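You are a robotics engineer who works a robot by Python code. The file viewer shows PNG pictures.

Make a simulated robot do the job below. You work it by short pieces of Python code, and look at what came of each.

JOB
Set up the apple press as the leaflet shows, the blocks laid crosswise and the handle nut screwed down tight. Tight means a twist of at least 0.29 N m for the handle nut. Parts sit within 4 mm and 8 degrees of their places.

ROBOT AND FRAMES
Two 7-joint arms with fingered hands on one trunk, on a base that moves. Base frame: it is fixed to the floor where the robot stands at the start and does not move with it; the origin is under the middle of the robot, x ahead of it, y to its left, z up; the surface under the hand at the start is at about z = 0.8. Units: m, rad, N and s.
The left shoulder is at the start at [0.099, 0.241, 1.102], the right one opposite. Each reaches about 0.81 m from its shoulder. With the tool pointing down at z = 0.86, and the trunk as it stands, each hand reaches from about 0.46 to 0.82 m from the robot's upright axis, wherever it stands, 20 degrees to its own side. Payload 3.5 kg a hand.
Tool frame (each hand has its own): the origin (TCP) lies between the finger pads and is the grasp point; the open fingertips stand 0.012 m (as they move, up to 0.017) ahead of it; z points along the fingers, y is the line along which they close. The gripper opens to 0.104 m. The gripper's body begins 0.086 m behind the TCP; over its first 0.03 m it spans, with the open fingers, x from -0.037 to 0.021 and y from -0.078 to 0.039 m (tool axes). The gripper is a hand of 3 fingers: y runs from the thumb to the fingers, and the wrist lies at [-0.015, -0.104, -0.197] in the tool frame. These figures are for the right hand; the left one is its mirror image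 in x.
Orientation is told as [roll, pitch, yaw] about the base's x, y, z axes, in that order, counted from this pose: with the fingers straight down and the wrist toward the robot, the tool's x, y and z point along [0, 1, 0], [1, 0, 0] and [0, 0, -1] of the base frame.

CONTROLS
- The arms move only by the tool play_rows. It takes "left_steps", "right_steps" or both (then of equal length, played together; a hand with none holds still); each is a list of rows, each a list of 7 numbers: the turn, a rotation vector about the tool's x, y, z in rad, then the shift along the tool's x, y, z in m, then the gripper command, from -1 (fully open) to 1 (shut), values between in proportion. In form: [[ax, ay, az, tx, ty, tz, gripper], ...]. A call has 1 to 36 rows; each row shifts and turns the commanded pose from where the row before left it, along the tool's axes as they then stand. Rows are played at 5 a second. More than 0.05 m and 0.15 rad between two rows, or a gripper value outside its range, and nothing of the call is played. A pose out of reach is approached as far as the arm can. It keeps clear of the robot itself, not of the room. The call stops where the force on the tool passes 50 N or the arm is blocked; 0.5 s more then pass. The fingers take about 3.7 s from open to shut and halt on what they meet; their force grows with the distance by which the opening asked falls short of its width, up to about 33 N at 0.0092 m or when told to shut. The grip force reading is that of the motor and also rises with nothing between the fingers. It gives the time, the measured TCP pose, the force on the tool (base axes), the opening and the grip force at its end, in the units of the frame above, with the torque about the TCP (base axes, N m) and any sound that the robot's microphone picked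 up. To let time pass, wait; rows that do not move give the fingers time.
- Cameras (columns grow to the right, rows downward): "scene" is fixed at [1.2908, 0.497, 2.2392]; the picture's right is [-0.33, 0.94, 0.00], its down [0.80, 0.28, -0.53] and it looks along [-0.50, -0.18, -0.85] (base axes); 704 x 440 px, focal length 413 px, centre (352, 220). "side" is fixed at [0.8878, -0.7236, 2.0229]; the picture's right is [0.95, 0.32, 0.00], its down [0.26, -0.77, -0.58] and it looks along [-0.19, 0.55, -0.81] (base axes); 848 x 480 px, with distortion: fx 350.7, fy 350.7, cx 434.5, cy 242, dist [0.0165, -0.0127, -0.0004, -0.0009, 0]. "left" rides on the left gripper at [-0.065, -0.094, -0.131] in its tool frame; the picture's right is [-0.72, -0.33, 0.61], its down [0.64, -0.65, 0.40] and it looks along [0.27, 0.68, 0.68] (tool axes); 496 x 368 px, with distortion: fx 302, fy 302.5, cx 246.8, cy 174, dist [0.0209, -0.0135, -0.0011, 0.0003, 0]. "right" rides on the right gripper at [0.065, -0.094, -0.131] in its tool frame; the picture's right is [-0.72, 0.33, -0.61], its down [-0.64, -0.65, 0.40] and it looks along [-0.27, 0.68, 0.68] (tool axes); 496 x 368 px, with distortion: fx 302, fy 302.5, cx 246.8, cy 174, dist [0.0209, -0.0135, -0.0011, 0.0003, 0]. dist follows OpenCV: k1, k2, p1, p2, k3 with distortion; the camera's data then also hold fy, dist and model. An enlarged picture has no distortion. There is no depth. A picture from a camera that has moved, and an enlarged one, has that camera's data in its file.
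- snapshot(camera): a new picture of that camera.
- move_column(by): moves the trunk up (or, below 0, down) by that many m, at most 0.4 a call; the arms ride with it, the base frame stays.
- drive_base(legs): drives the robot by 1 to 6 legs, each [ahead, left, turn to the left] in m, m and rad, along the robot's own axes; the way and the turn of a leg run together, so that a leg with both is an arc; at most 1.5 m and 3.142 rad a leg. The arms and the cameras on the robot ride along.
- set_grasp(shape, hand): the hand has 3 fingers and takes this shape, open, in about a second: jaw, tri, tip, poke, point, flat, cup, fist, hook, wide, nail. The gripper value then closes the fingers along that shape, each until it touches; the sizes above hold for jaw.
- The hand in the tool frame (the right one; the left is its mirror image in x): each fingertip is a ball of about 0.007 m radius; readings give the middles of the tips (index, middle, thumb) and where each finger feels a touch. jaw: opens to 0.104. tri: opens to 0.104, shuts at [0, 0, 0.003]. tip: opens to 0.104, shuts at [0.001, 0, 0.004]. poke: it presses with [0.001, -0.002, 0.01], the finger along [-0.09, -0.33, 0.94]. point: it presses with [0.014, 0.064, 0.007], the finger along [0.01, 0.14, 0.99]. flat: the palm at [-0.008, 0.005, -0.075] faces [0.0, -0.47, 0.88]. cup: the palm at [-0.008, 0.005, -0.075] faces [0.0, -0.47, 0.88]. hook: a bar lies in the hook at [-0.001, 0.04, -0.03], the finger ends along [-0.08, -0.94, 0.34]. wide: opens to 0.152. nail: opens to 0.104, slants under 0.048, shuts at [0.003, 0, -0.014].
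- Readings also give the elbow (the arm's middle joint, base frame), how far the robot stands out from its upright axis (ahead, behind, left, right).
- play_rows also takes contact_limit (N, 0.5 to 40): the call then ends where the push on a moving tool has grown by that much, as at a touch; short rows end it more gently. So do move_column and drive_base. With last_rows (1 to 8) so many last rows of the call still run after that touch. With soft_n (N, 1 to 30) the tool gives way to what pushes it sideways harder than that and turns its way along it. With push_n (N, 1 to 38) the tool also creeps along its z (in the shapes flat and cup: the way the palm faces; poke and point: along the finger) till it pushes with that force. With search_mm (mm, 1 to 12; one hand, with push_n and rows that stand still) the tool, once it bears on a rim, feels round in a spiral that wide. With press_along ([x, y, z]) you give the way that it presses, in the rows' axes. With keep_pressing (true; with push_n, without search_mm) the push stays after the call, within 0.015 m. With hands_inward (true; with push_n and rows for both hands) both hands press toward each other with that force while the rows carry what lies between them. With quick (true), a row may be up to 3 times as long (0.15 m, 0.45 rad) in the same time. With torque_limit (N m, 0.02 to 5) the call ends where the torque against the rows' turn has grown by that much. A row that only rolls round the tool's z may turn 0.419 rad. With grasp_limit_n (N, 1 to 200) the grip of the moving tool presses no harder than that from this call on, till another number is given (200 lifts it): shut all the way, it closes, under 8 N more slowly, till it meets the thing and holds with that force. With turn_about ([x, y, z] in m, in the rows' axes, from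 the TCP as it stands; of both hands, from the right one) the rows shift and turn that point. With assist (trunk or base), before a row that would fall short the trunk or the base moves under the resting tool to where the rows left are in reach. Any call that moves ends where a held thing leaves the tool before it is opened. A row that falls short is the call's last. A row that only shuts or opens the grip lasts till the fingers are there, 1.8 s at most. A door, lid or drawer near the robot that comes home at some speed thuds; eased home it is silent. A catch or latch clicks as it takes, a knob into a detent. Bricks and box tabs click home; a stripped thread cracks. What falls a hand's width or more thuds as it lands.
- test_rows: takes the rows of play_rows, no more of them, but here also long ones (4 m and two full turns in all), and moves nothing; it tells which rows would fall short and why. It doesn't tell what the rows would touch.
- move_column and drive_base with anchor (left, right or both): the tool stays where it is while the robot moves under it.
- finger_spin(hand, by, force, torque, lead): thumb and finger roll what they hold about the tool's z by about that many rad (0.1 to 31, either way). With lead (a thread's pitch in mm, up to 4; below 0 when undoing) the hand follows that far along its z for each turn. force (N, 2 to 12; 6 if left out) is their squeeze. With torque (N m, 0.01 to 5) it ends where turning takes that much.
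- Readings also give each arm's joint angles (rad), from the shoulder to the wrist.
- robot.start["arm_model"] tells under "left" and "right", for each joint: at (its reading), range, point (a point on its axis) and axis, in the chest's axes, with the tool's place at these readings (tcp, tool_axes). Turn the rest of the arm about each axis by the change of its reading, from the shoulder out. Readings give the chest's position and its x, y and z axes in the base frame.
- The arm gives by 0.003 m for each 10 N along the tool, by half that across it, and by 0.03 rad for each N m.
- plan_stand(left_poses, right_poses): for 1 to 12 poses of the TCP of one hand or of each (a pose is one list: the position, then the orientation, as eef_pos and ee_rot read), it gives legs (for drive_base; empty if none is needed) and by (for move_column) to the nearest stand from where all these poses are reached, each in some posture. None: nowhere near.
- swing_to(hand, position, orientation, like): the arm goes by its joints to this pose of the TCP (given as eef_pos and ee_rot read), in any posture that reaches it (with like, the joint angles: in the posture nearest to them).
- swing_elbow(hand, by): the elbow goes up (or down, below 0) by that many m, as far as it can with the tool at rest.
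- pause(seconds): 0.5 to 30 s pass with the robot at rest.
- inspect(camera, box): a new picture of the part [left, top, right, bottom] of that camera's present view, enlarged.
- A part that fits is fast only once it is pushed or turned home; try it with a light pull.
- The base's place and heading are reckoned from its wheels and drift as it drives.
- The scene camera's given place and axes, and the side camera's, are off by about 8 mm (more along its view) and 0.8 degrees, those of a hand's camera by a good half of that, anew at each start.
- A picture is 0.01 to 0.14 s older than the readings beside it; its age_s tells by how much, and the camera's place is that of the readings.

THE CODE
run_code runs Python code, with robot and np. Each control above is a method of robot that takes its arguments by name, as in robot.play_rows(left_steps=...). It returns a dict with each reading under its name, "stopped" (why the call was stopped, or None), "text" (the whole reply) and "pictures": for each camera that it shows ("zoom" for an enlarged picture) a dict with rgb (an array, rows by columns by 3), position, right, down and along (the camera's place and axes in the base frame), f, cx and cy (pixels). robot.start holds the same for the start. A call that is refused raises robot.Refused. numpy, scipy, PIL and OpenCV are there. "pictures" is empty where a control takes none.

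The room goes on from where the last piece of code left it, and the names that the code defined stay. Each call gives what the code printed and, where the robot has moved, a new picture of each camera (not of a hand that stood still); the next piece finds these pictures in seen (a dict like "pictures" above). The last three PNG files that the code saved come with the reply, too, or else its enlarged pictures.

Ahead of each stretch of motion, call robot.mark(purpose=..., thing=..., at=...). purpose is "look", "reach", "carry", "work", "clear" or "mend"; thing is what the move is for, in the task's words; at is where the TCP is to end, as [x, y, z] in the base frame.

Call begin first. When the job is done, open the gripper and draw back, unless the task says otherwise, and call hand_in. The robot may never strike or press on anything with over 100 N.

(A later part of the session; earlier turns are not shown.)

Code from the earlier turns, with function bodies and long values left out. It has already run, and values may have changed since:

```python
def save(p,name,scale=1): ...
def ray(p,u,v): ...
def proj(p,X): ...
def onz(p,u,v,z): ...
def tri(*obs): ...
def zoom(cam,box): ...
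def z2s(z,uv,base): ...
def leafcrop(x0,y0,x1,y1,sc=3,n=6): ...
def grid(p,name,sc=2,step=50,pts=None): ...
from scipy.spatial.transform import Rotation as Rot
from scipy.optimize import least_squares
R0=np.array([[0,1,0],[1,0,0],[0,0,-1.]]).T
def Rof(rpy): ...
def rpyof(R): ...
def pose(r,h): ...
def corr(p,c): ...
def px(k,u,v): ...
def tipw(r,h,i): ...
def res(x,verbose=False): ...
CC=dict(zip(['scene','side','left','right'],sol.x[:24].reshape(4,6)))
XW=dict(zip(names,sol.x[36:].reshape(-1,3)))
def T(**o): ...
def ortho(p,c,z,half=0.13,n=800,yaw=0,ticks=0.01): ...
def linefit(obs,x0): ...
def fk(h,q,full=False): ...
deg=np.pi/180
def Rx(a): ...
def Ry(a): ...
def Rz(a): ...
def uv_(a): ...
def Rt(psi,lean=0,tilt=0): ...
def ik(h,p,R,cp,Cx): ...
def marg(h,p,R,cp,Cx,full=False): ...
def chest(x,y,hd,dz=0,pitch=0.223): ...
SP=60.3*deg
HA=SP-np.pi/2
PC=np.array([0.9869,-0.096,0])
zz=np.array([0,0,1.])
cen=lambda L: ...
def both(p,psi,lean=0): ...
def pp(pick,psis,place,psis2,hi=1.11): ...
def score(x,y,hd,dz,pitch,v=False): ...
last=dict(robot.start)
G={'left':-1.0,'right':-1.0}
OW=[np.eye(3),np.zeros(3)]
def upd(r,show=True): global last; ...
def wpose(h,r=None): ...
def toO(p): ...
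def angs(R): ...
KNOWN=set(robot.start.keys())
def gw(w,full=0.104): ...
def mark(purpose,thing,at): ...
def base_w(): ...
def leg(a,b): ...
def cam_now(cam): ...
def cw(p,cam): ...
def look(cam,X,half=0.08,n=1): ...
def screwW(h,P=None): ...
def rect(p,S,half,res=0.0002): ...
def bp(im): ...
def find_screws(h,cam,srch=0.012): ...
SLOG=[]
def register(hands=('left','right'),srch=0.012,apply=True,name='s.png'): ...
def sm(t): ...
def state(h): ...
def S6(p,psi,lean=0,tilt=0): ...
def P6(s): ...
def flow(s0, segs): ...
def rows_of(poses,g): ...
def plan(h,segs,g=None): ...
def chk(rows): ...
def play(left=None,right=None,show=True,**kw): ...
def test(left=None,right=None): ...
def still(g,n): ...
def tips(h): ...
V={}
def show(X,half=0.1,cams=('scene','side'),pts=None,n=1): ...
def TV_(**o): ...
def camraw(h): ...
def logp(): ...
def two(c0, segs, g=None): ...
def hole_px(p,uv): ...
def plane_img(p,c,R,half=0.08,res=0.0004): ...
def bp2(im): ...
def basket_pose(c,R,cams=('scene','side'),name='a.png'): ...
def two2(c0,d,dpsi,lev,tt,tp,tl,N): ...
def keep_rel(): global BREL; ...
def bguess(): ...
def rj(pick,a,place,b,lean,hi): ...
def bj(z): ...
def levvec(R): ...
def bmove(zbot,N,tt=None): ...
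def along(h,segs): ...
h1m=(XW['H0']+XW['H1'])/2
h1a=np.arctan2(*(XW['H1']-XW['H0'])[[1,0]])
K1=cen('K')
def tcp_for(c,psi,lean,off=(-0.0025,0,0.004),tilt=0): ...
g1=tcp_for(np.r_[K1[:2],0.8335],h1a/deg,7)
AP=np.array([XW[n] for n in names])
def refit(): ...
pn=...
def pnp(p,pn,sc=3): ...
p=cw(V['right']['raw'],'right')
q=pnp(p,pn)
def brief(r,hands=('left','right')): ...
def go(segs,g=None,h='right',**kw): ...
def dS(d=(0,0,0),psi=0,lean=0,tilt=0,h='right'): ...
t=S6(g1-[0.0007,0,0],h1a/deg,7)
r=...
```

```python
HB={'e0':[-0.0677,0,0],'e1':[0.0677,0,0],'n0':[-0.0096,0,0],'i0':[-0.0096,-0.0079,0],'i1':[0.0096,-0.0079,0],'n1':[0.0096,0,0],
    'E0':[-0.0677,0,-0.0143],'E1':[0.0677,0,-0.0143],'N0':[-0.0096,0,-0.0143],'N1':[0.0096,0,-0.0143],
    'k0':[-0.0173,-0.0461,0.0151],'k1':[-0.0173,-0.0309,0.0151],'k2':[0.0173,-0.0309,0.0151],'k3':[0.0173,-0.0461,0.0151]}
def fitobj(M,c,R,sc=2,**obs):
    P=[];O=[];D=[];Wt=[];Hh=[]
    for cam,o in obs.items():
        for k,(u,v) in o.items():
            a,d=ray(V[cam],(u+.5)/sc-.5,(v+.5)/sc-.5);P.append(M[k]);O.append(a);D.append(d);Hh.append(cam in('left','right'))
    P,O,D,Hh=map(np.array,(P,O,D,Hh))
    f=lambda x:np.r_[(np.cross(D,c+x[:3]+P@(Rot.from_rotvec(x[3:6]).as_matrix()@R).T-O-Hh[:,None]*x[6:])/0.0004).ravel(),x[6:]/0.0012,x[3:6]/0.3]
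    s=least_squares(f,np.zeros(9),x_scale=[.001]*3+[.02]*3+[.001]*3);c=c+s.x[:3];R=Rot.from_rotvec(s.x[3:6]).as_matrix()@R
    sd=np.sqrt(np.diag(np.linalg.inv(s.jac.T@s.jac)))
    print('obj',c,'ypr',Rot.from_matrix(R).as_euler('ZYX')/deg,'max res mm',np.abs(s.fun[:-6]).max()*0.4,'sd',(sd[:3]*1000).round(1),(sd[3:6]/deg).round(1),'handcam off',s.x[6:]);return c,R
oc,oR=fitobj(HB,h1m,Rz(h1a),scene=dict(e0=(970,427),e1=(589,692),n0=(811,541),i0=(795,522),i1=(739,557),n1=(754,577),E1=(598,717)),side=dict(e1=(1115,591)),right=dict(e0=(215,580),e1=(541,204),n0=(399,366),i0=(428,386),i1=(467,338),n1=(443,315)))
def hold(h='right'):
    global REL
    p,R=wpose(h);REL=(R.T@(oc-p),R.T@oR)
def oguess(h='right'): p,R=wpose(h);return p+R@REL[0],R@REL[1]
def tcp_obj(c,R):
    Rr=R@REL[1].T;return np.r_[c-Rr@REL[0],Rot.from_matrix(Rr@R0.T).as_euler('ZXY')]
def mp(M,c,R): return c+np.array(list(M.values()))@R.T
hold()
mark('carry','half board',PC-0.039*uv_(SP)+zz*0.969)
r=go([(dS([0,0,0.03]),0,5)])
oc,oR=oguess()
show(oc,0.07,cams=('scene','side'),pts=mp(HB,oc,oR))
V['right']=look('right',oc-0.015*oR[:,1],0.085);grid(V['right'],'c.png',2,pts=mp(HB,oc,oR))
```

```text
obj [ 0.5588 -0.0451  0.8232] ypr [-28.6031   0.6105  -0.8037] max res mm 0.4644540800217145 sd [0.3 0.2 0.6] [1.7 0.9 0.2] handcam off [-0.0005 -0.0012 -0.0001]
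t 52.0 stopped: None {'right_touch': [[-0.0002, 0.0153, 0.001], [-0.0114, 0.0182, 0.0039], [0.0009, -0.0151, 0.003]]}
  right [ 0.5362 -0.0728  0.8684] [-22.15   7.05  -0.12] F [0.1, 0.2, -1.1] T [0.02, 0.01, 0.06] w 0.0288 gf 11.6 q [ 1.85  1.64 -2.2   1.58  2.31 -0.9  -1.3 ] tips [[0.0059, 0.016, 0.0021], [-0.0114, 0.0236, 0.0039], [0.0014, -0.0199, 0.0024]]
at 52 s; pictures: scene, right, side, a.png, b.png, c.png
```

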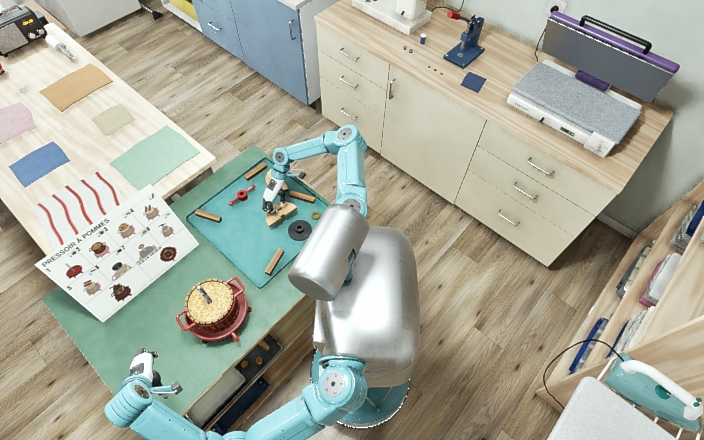

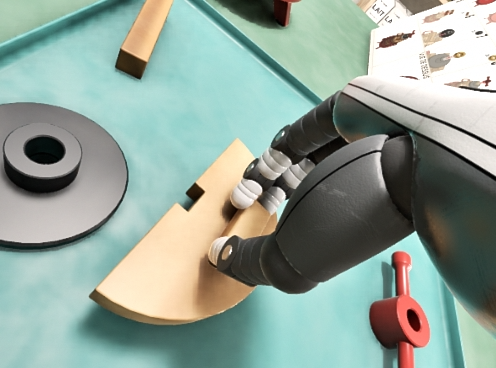

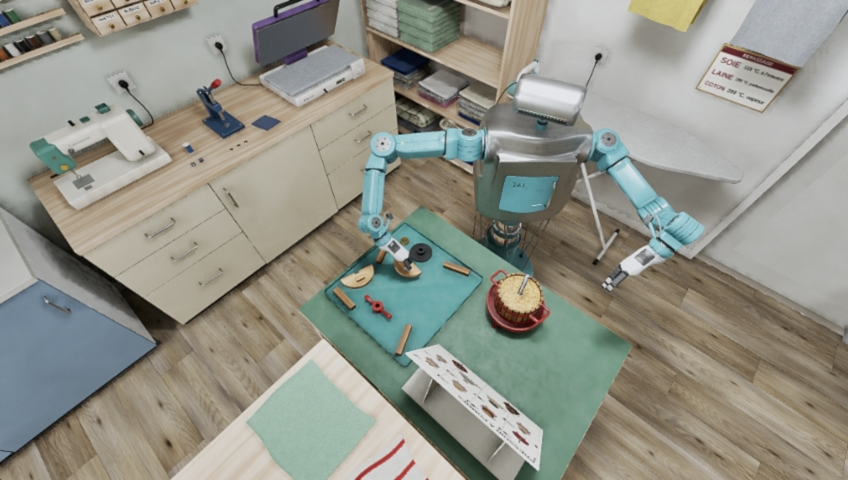

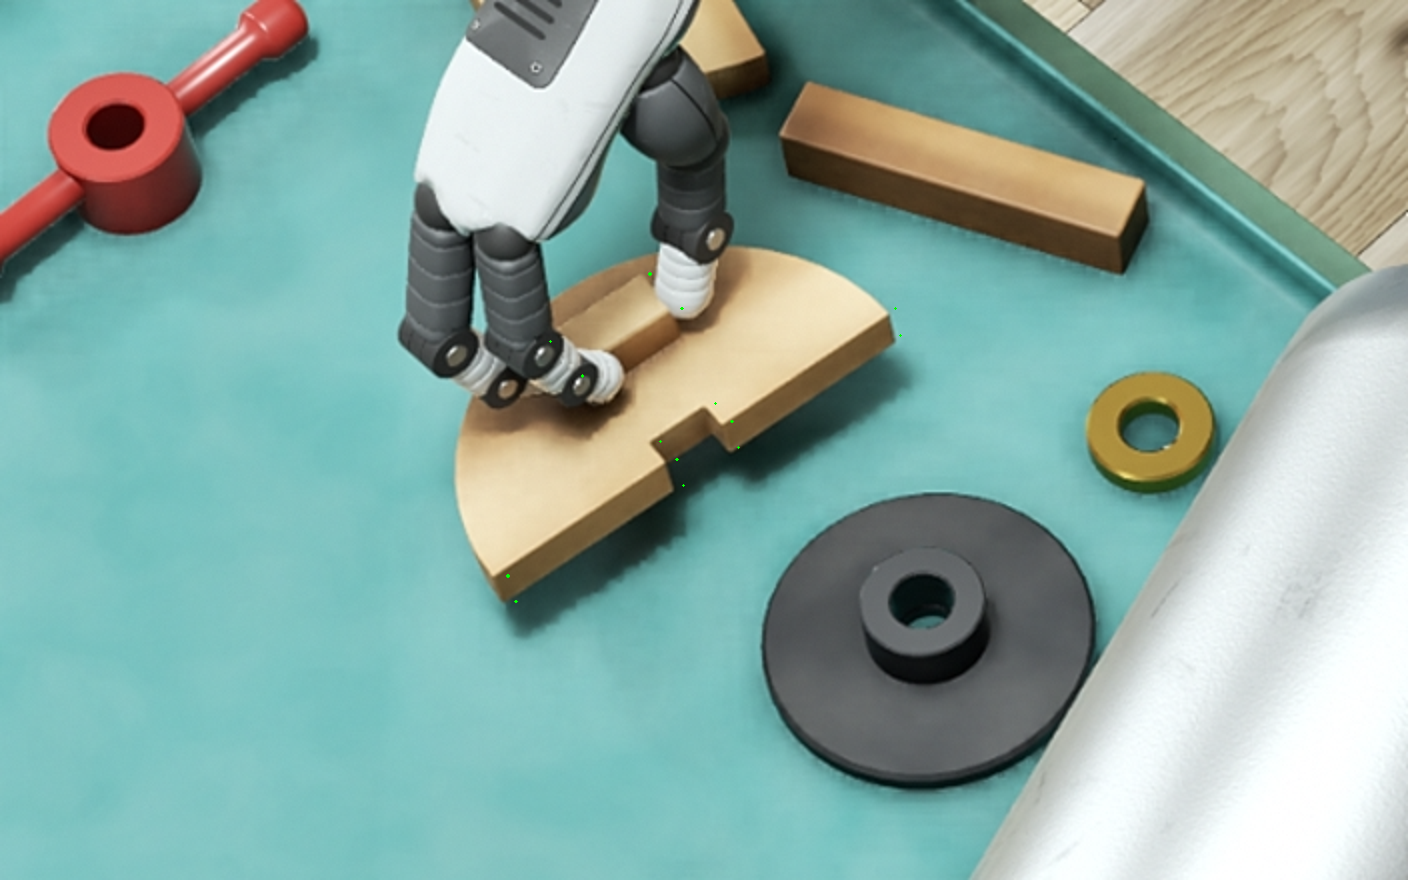

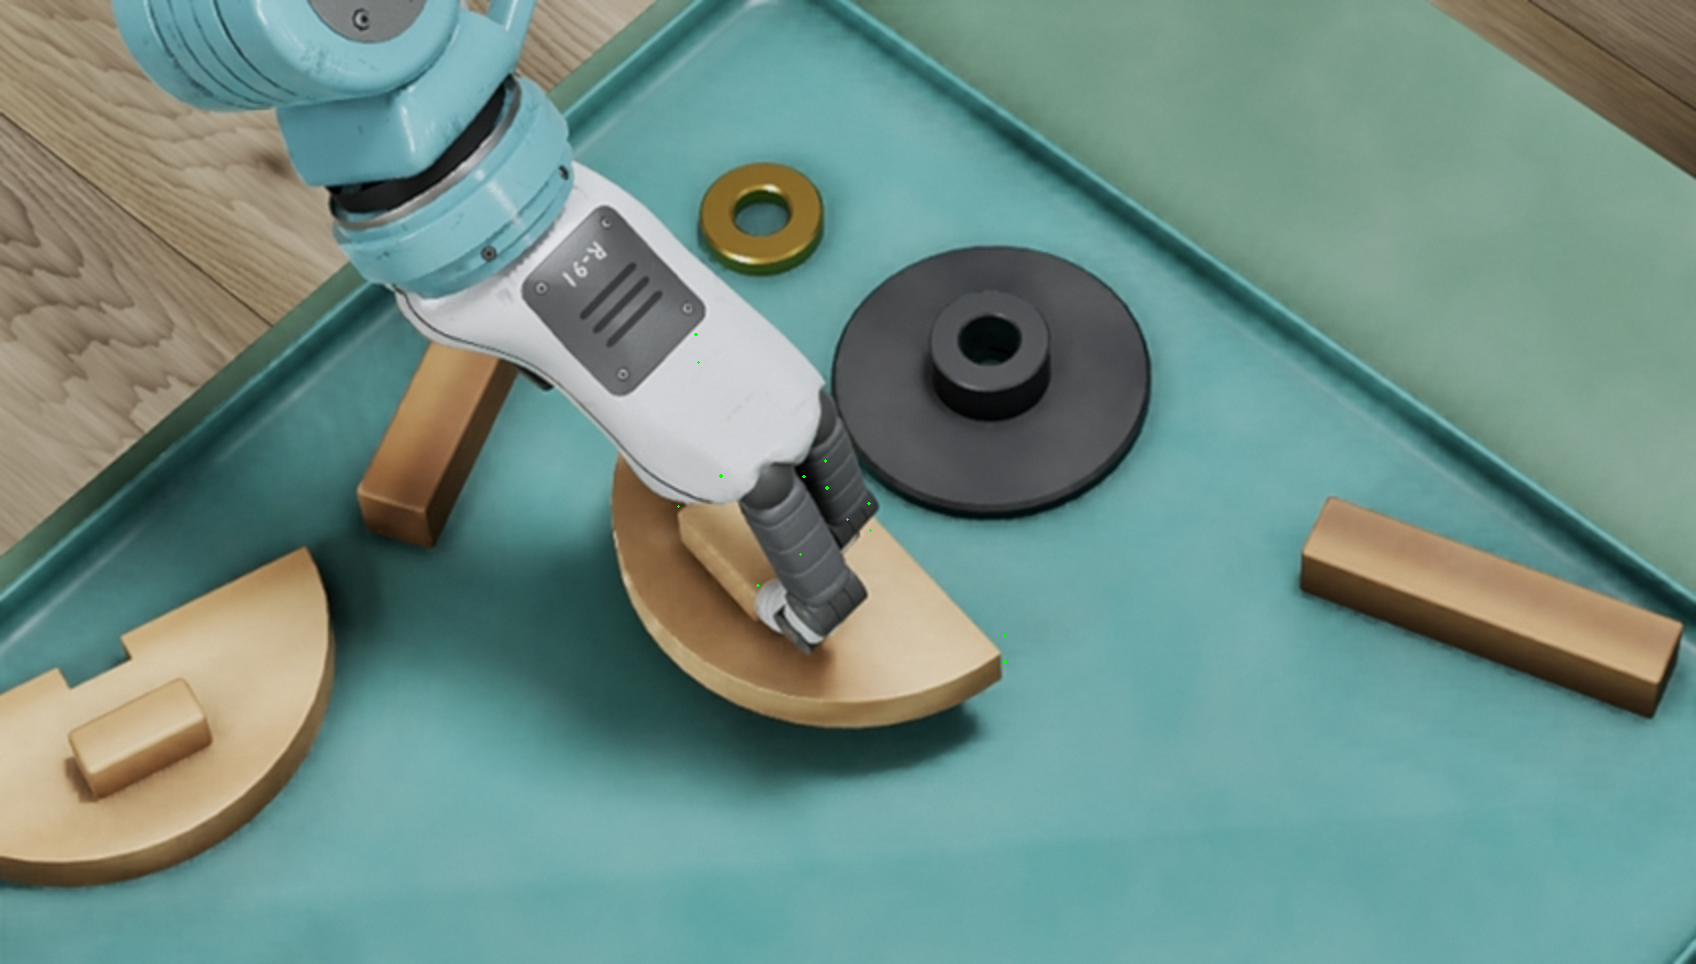

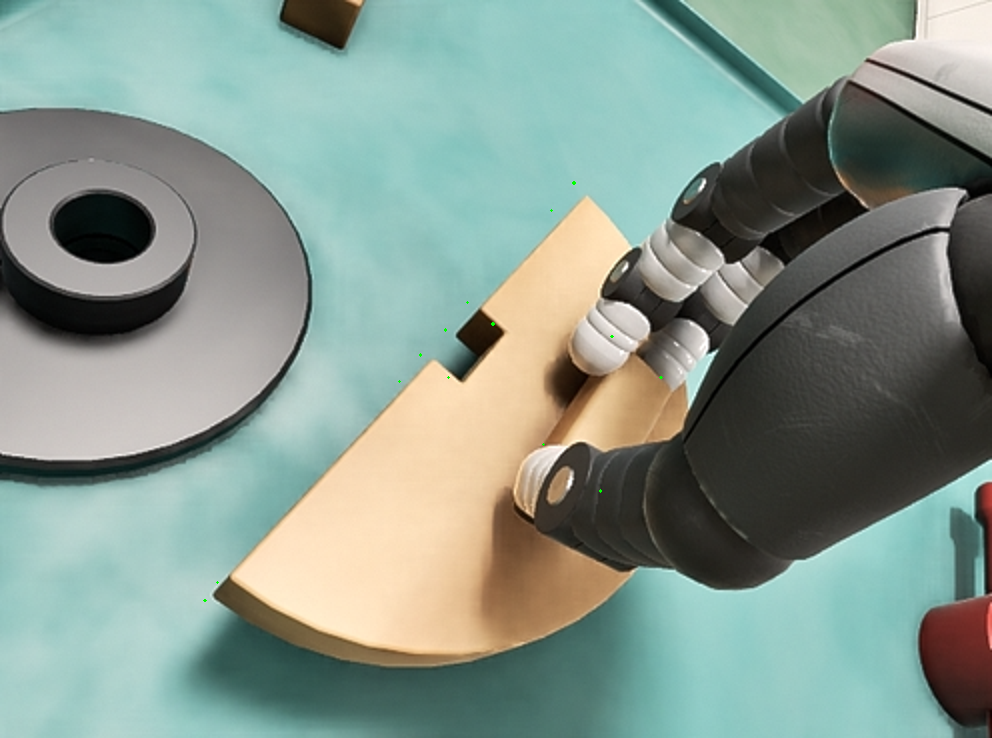

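```python
CT={'right':np.array([0.0657,-0.0937,-0.1297]),'left':np.array([-0.0648,-0.0946,-0.130])}
def fuse(h,prior=None):
    c,B=camraw(h);p,R=pose(last,h);Cx=np.array(last['chest axes']).T
    f=np.array(last['chest position'])+Cx@fk(h,last[h+'_joint angles'])[0]+[0.0002,-0.0005,0.0013]
    ms=[p,c-R@CT[h],f]
    if prior is not None and np.linalg.norm(prior-np.mean(ms,0))<0.002: ms+=[prior]
    last[h+'_eef_pos']=np.mean(ms,0)
def play(left=None,right=None,show=True,**kw):
    a={};pri={}
    for h,x in(('left',left),('right',right)):
        if x is not None:
            a[h+'_steps']=x;p,R=pose(last,h)
            for w in x: p=p+R@np.array(w[3:6]);R=R@Rot.from_rotvec(w[:3]).as_matrix()
            pri[h]=p
    keep={h:last[h+'_eef_pos'] for h in G if h not in pri}
    r=robot.play_rows(**a,**kw)
    upd(r,False)
    for h in pri: G[h]=a[h+'_steps'][-1][6];fuse(h,pri[h] if r['stopped'] is None else None)
    for h in keep:
        if np.linalg.norm(np.array(keep[h])-last[h+'_eef_pos'])<0.004: last[h+'_eef_pos']=keep[h]
    if show: brief({**r,**{h+'_eef_pos':last[h+'_eef_pos'] for h in pri}},list(pri))
    return r
def cw(p,cam):
    raw=p
    if cam in G:
        t,R=pose(last,cam);p=dict(p);p['position']=t+R@CT[cam]
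    q=corr(p,CC[cam])
    if cam in G:
        for k in('right','down','along'): q[k]=OW[0]@q[k]
        q['position']=OW[0]@q['position']+OW[1]
    q['raw']=raw;q['cam']=cam
    return q
fuse('right');fuse('left');V['right']=cw(V['right']['raw'],'right');print(wpose('right')[0])
oc,oR=fitobj(HB,oc,oR,scene=dict(e0=(890,315),e1=(494,576),n0=(723,425),i0=(707,407),i1=(650,443),n1=(666,462),E1=(504,602),E0=(896,341)),side=dict(e1=(1000,654),E1=(1001,679)),right=dict(e0=(230,577),e1=(587,195),n0=(435,359),i0=(463,381),i1=(506,331),n1=(481,308),E0=(214,595)))
hold()
PCm=np.array([0.9871,-0.0961,0])
fin=tcp_obj(PCm-0.0017*uv_(SP)+zz*0.9544,Rz(HA));print(fin[:3],fin[3:]/deg)
off=lambda s,d:s+np.r_[d,0,0,0]
segs=[(dS([0.02,-0.02,0.12]),0,9),(off(fin,-0.032*uv_(SP)+zz*0.035),3,20),(off(fin,-0.004*uv_(SP)+zz*0.02),17,24)]
print(along('right',segs));Rr=plan('right',segs);r=test(None,Rr)
if 'every row is in reach' in r:
    r=play(right=Rr)
    oc,oR=oguess()
    show(oc,0.07,cams=('scene','side'),pts=mp(HB,oc,oR))
    V['right']=look('right',oc-0.015*oR[:,1],0.085);grid(V['right'],'c.png',2,pts=mp(HB,oc,oR))
```

```text
[ 0.5365 -0.0738  0.869 ]
obj [ 0.5579 -0.0459  0.8524] ypr [-30.4359   1.5925   0.3025] max res mm 0.3057639843097454 sd [0.3 0.2 0.4] [0.9 0.6 0.2] handcam off [ 0.0011 -0.0004 -0.0006]
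[ 0.9649 -0.1254  0.9711] [-21.2238   6.5159  -1.6576]
[0.79, 0.79, 0.78, 0.75, 0.73, 0.74, 0.76, 0.74, 0.71, 0.69, 0.67, 0.66, 0.67, 0.7, 0.73, 0.78, 0.82, 0.87, 0.91, 0.92, 0.91, 0.89, 0.88, 0.87, 0.86]
R (24, np.float64(0.003), np.float64(0.035))
every row is in reach
right fingertips at the last pose, as now bent (base frame): [[0.975, -0.137, 0.986], [0.976, -0.156, 0.983], [0.939, -0.128, 0.986]]
t 57.3 stopped: None {'right_touch': [[0.0, 0.0162, 0.0023], [-0.0115, 0.0199, 0.0038], [-0.0006, -0.015, 0.003]]}
  right [ 0.9665 -0.128   0.9888] [-21.05   6.36  -1.27] F [0.0, -1.3, 0.0] T [0.02, 0.03, 0.0] w 0.0258 gf 11.9 q [ 1.88  0.65 -1.93  1.64  1.78 -0.64  0.06] tips [[0.0056, 0.017, 0.0039], [-0.0114, 0.0236, 0.0039], [-0.0003, -0.0196, 0.0031]]
at 57 s; pictures: scene, right, side, a.png, b.png, c.png
```

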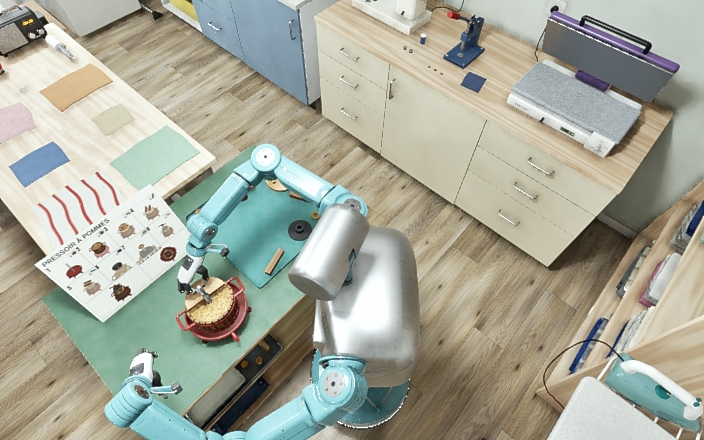

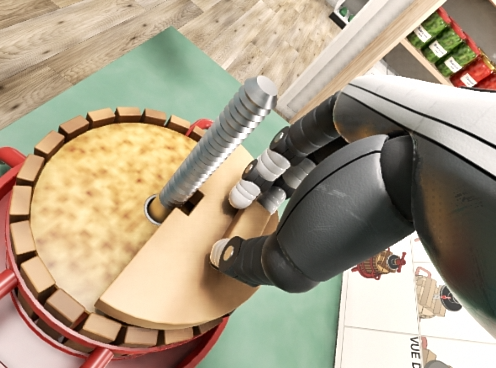

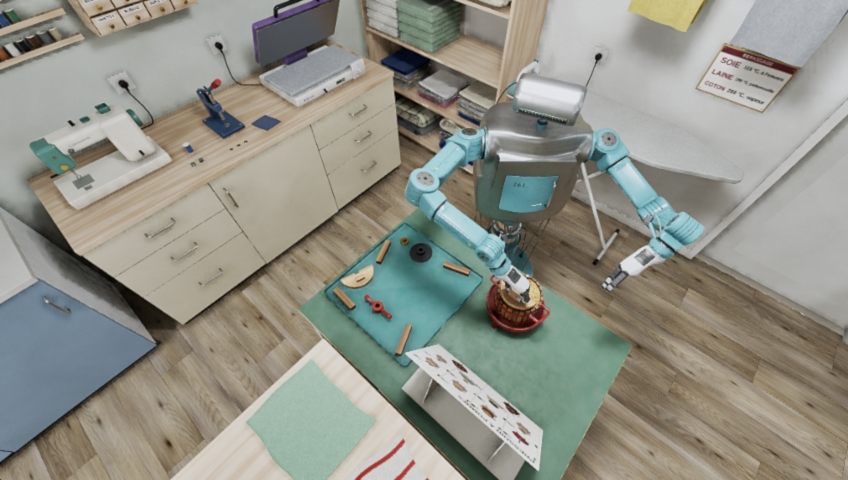

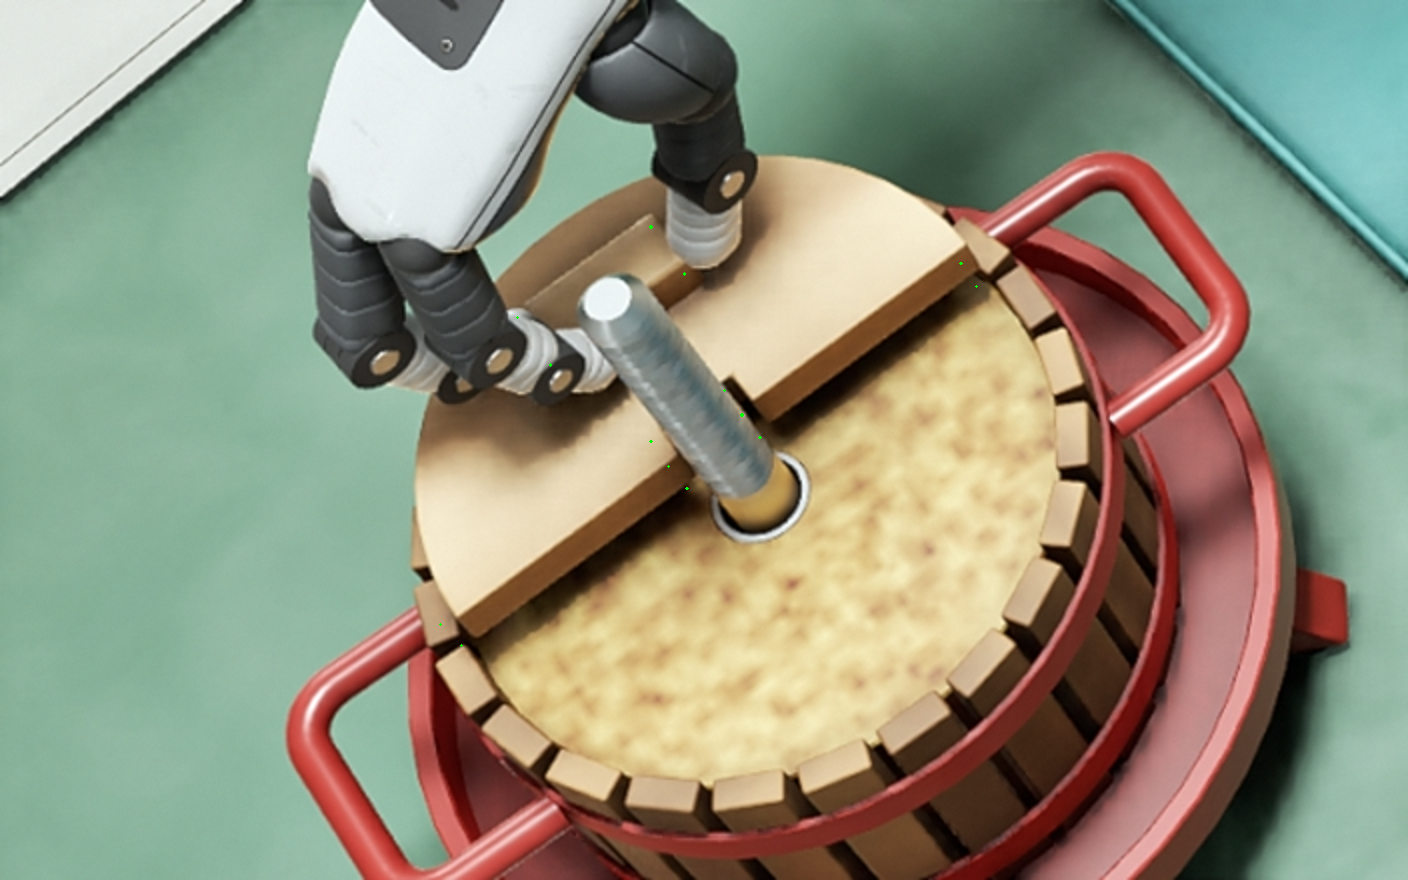

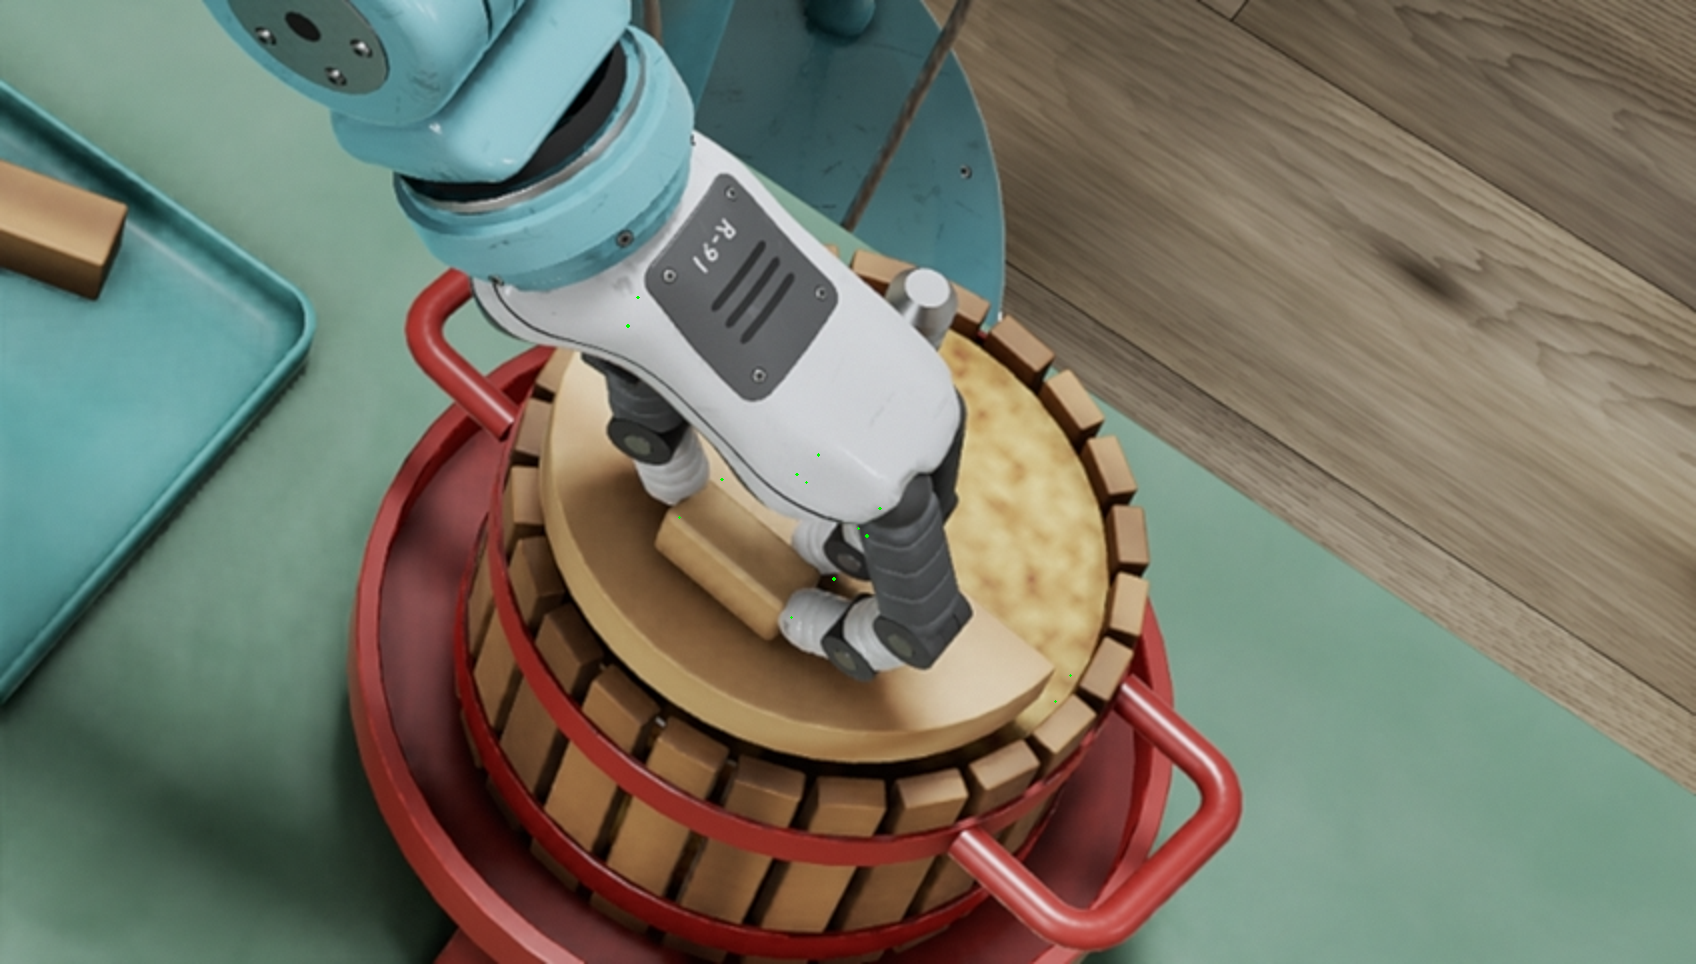

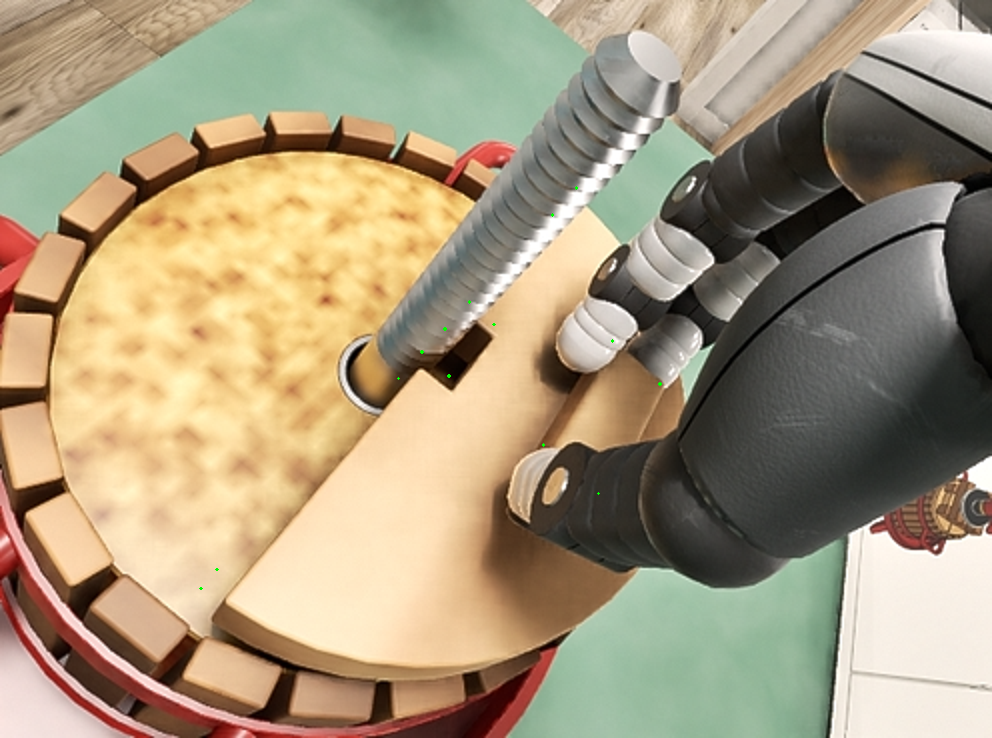

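```python
print('spindle',TV_(scene=(608,298),side=(927,288)),TV_(scene=(608,298),side=(927,288),right=(654,56)))
print('guess',oc)
oc,oR=fitobj(HB,oc,oR,scene=dict(e0=(964,244),e1=(457,617),n0=(751,399),i0=(735,374),E1=(476,639),N0=(769,422),k0=(650,214)),side=dict(e1=(1054,666)),right=dict(e0=(226,601),n0=(423,368),i0=(452,391),i1=(494,339),E0=(211,621)))
print('offset in press axes',Rz(-HA)@(oc-PCm))
register(('right',),apply=False,name=None)
V['left']=look('left',oc,0.07);grid(V['left'],'a.png',2,pts=mp(HB,oc,oR))
```

```text
spindle (array([ 0.9868, -0.0961,  1.058 ]), [0.0, 0.0]) (array([ 0.9871, -0.0959,  1.0587]), [0.0002, 0.0006, 0.0006])
guess [ 0.9877 -0.1001  0.972 ]
obj [ 0.9835 -0.1003  0.9708] ypr [-27.5461   0.659   -1.4259] max res mm 0.6637611482252503 sd [0.3 0.3 0.7] [1.  0.9 0.3] handcam off [-0.0007  0.0005 -0.0005]
offset in press axes [-0.001  -0.0055  0.9708]
right {'side': 2} seen minus reckoned (mm) [-1.9 -0.3  0.1]
at 57 s; pictures: a.png
```

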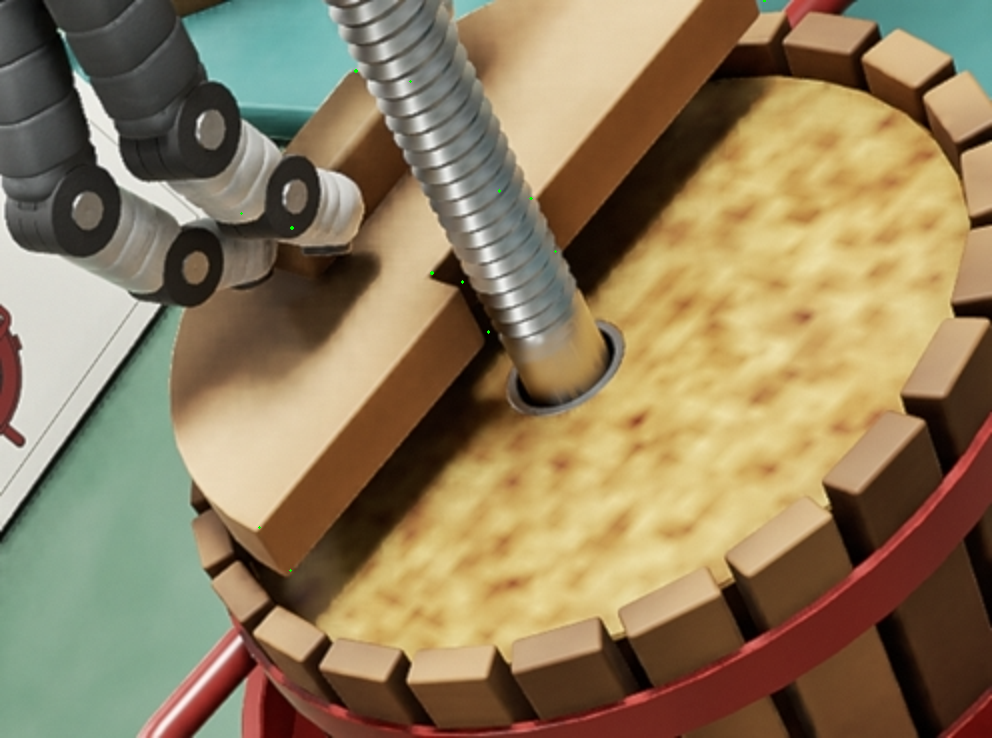

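```python
hold()
fin=tcp_obj(PCm-0.0021*uv_(SP)+zz*0.9544,Rz(HA));s=state('right')
mid=fin.copy();mid[2]=s[2]-0.002
r=go([(mid,0,3),(off(fin,-zz*0.002),2,11)],contact_limit=2.5)
oc,oR=oguess();print(oc,Rz(-HA)@(oc-PCm))
show(oc,0.07,cams=('scene','side','left'),pts=mp(HB,oc,oR))
```

```text
t 59.7 stopped: stopped in row 9 (right hand): the force on the tool changed by as much as was asked; the commanded pose now lies on the row's line, as far along as the tool got {'right_touch': [[-0.0001, 0.0152, 0.0014], [-0.0106, 0.0199, 0.0039], [0.0001, -0.0158, 0.0034]]}
  right [ 0.9671 -0.1236  0.9776] [-22.74   7.5   -2.54] F [-1.1, 1.5, -1.6] T [0.02, 0.0, -0.02] w 0.0265 gf 12.1 q [ 1.88  0.66 -1.98  1.67  1.75 -0.57  0.13] tips [[0.006, 0.0161, 0.0028], [-0.0114, 0.0236, 0.0039], [0.0003, -0.0223, 0.0032]]
[ 0.9854 -0.0964  0.9603] [-0.0013 -0.0011  0.9603]
at 60 s; pictures: scene, right, side, a.png, b.png, c.png
```

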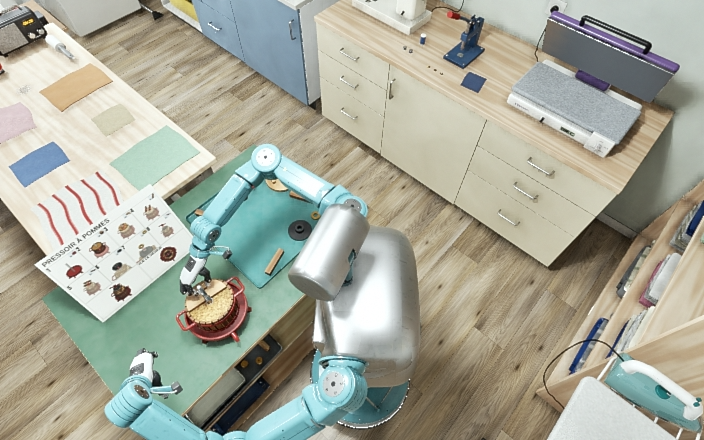

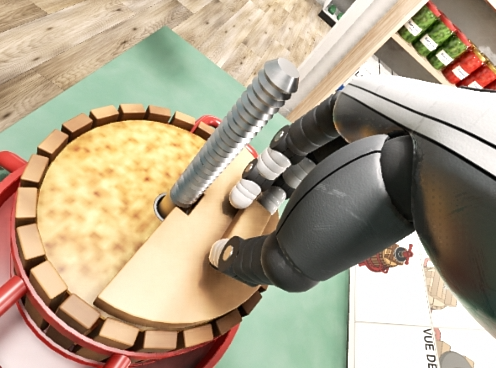

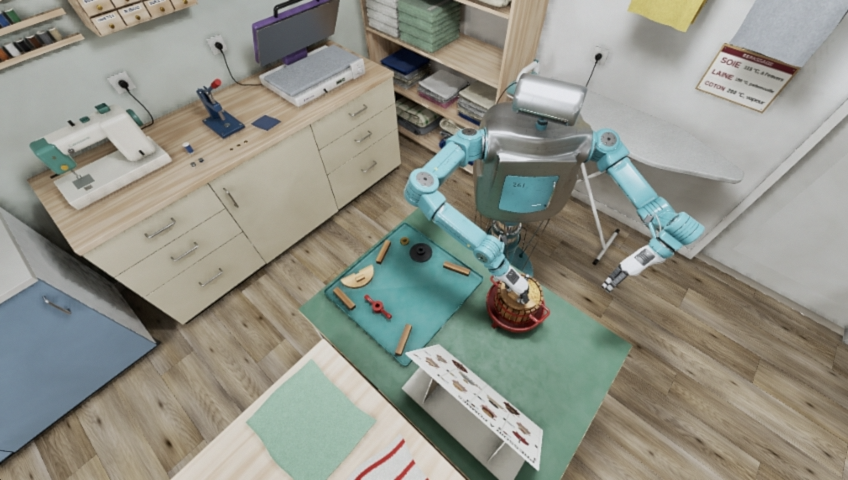

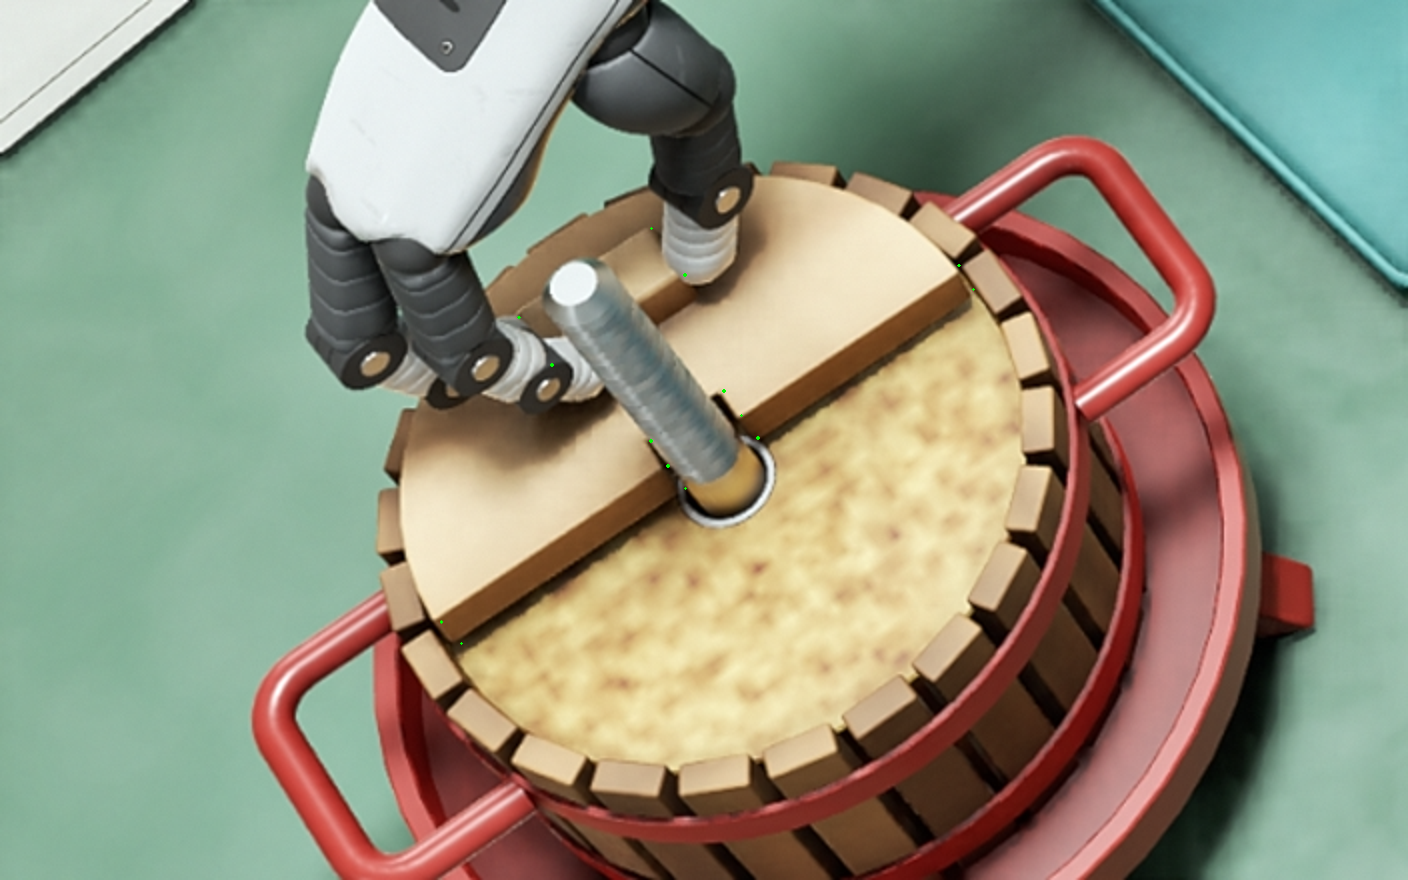

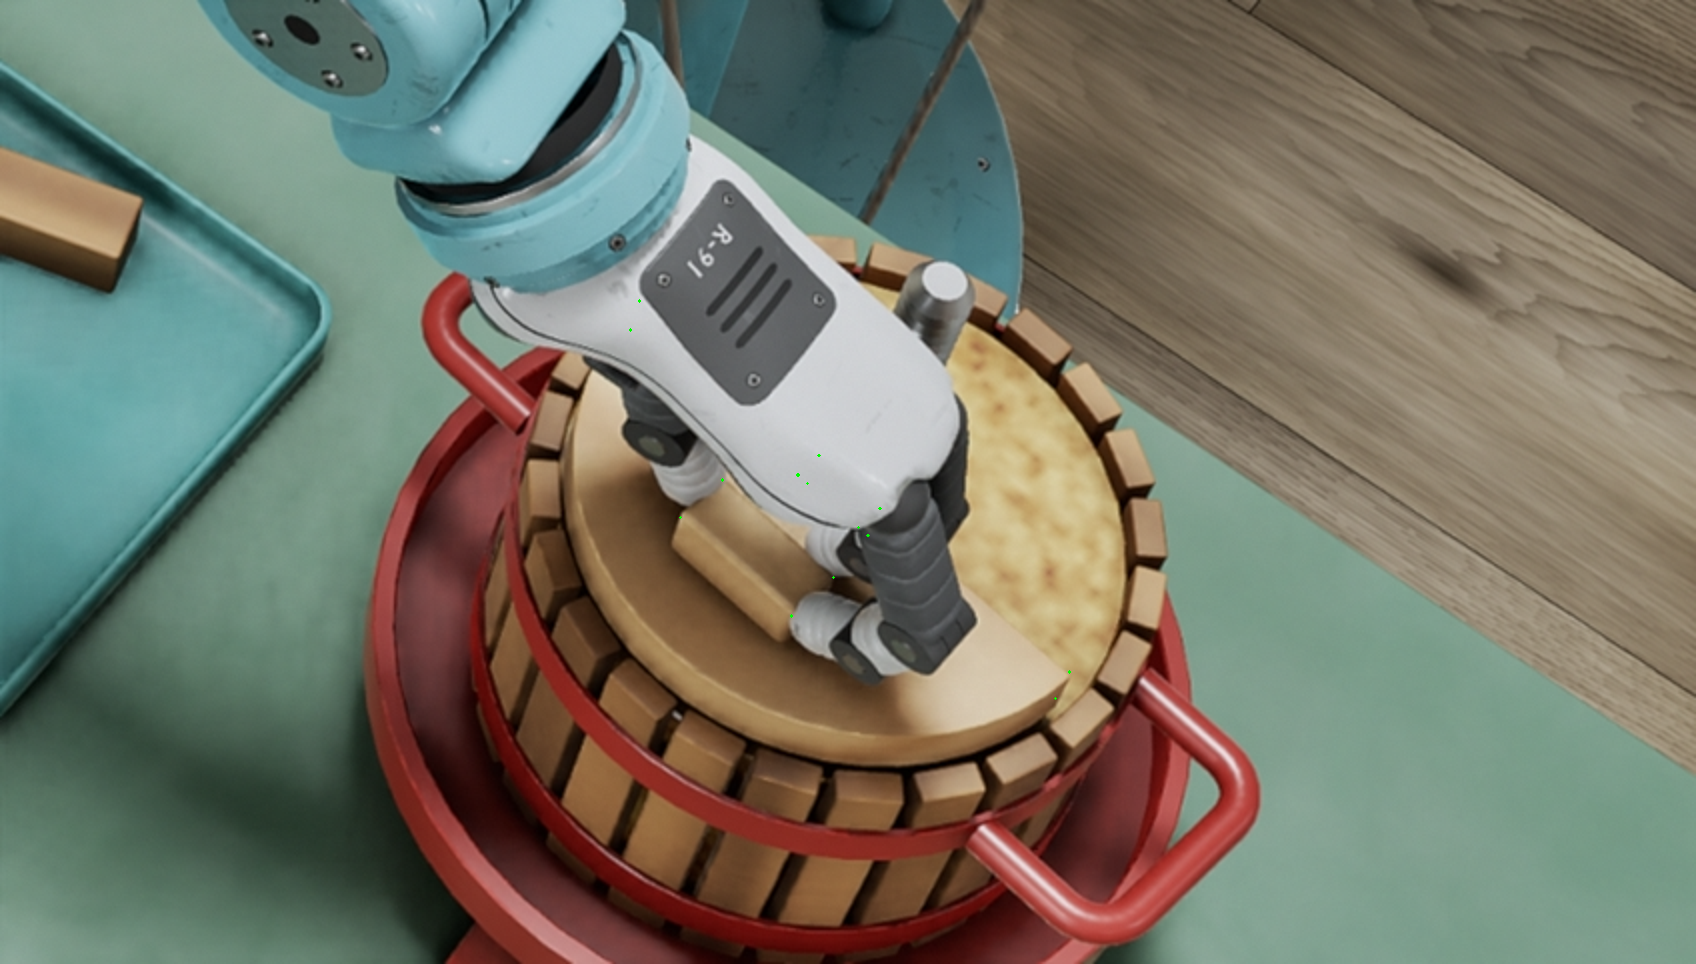

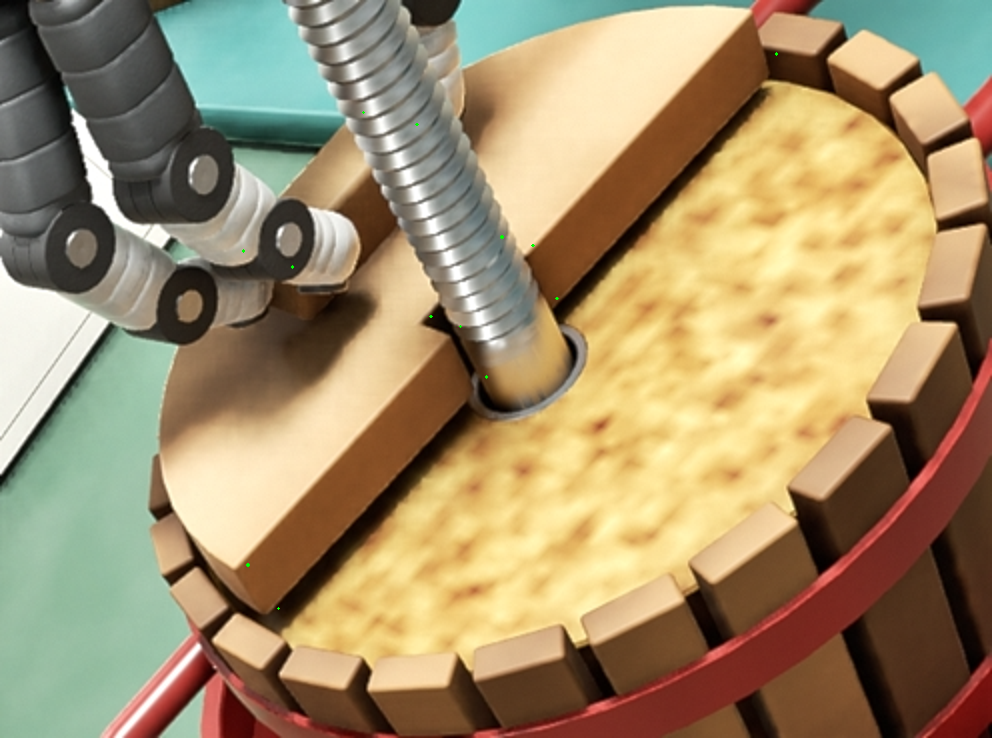

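```python
oc,oR=fitobj(HB,oc,oR,scene=dict(e0=(957,270),e1=(436,623),n0=(738,421),i0=(721,393),E1=(455,645),E0=(971,294),k0=(649,226)),side=dict(e1=(1068,677)),left=dict(e0=(750,9),e1=(238,570),i1=(421,322),n1=(451,334),E1=(267,615),N1=(477,386),E0=(769,70)))
print('offset in press axes',Rz(-HA)@(oc-PCm));hold()
d=PCm-0.0021*uv_(SP)+zz*0.9544-oc;d[:2]*=0.5
r=go([(dS(d-zz*0.0015),0,5)],contact_limit=4.5)
oc,oR=oguess();print(Rz(-HA)@(oc-PCm))
show(oc,0.07,cams=('left',),pts=mp(HB,oc,oR))
```

```text
obj [ 0.9859 -0.0974  0.9591] ypr [-29.6615  -1.2284  -0.789 ] max res mm 0.6888603541007621 sd [0.2 0.3 0.5] [1.  0.6 0.2] handcam off [-0.0005  0.0006 -0.0004]
offset in press axes [-0.0004 -0.0017  0.9591]
t 61.0 stopped: None {'right_touch': [[-0.0005, 0.0149, 0.0016], [-0.0108, 0.0198, 0.0044], [-0.0001, -0.015, 0.003]]}
  right [ 0.9665 -0.1244  0.9715] [-22.76   7.38  -2.48] F [0.6, -0.7, 1.6] T [0.04, 0.08, 0.0] w 0.0265 gf 11.5 q [ 1.87  0.66 -1.98  1.66  1.74 -0.57  0.12] tips [[0.006, 0.0161, 0.0028], [-0.0114, 0.0236, 0.0039], [-0.0005, -0.0201, 0.0027]]
[-0.0005 -0.0027  0.9529]
at 61 s; pictures: scene, right, side, a.png
```

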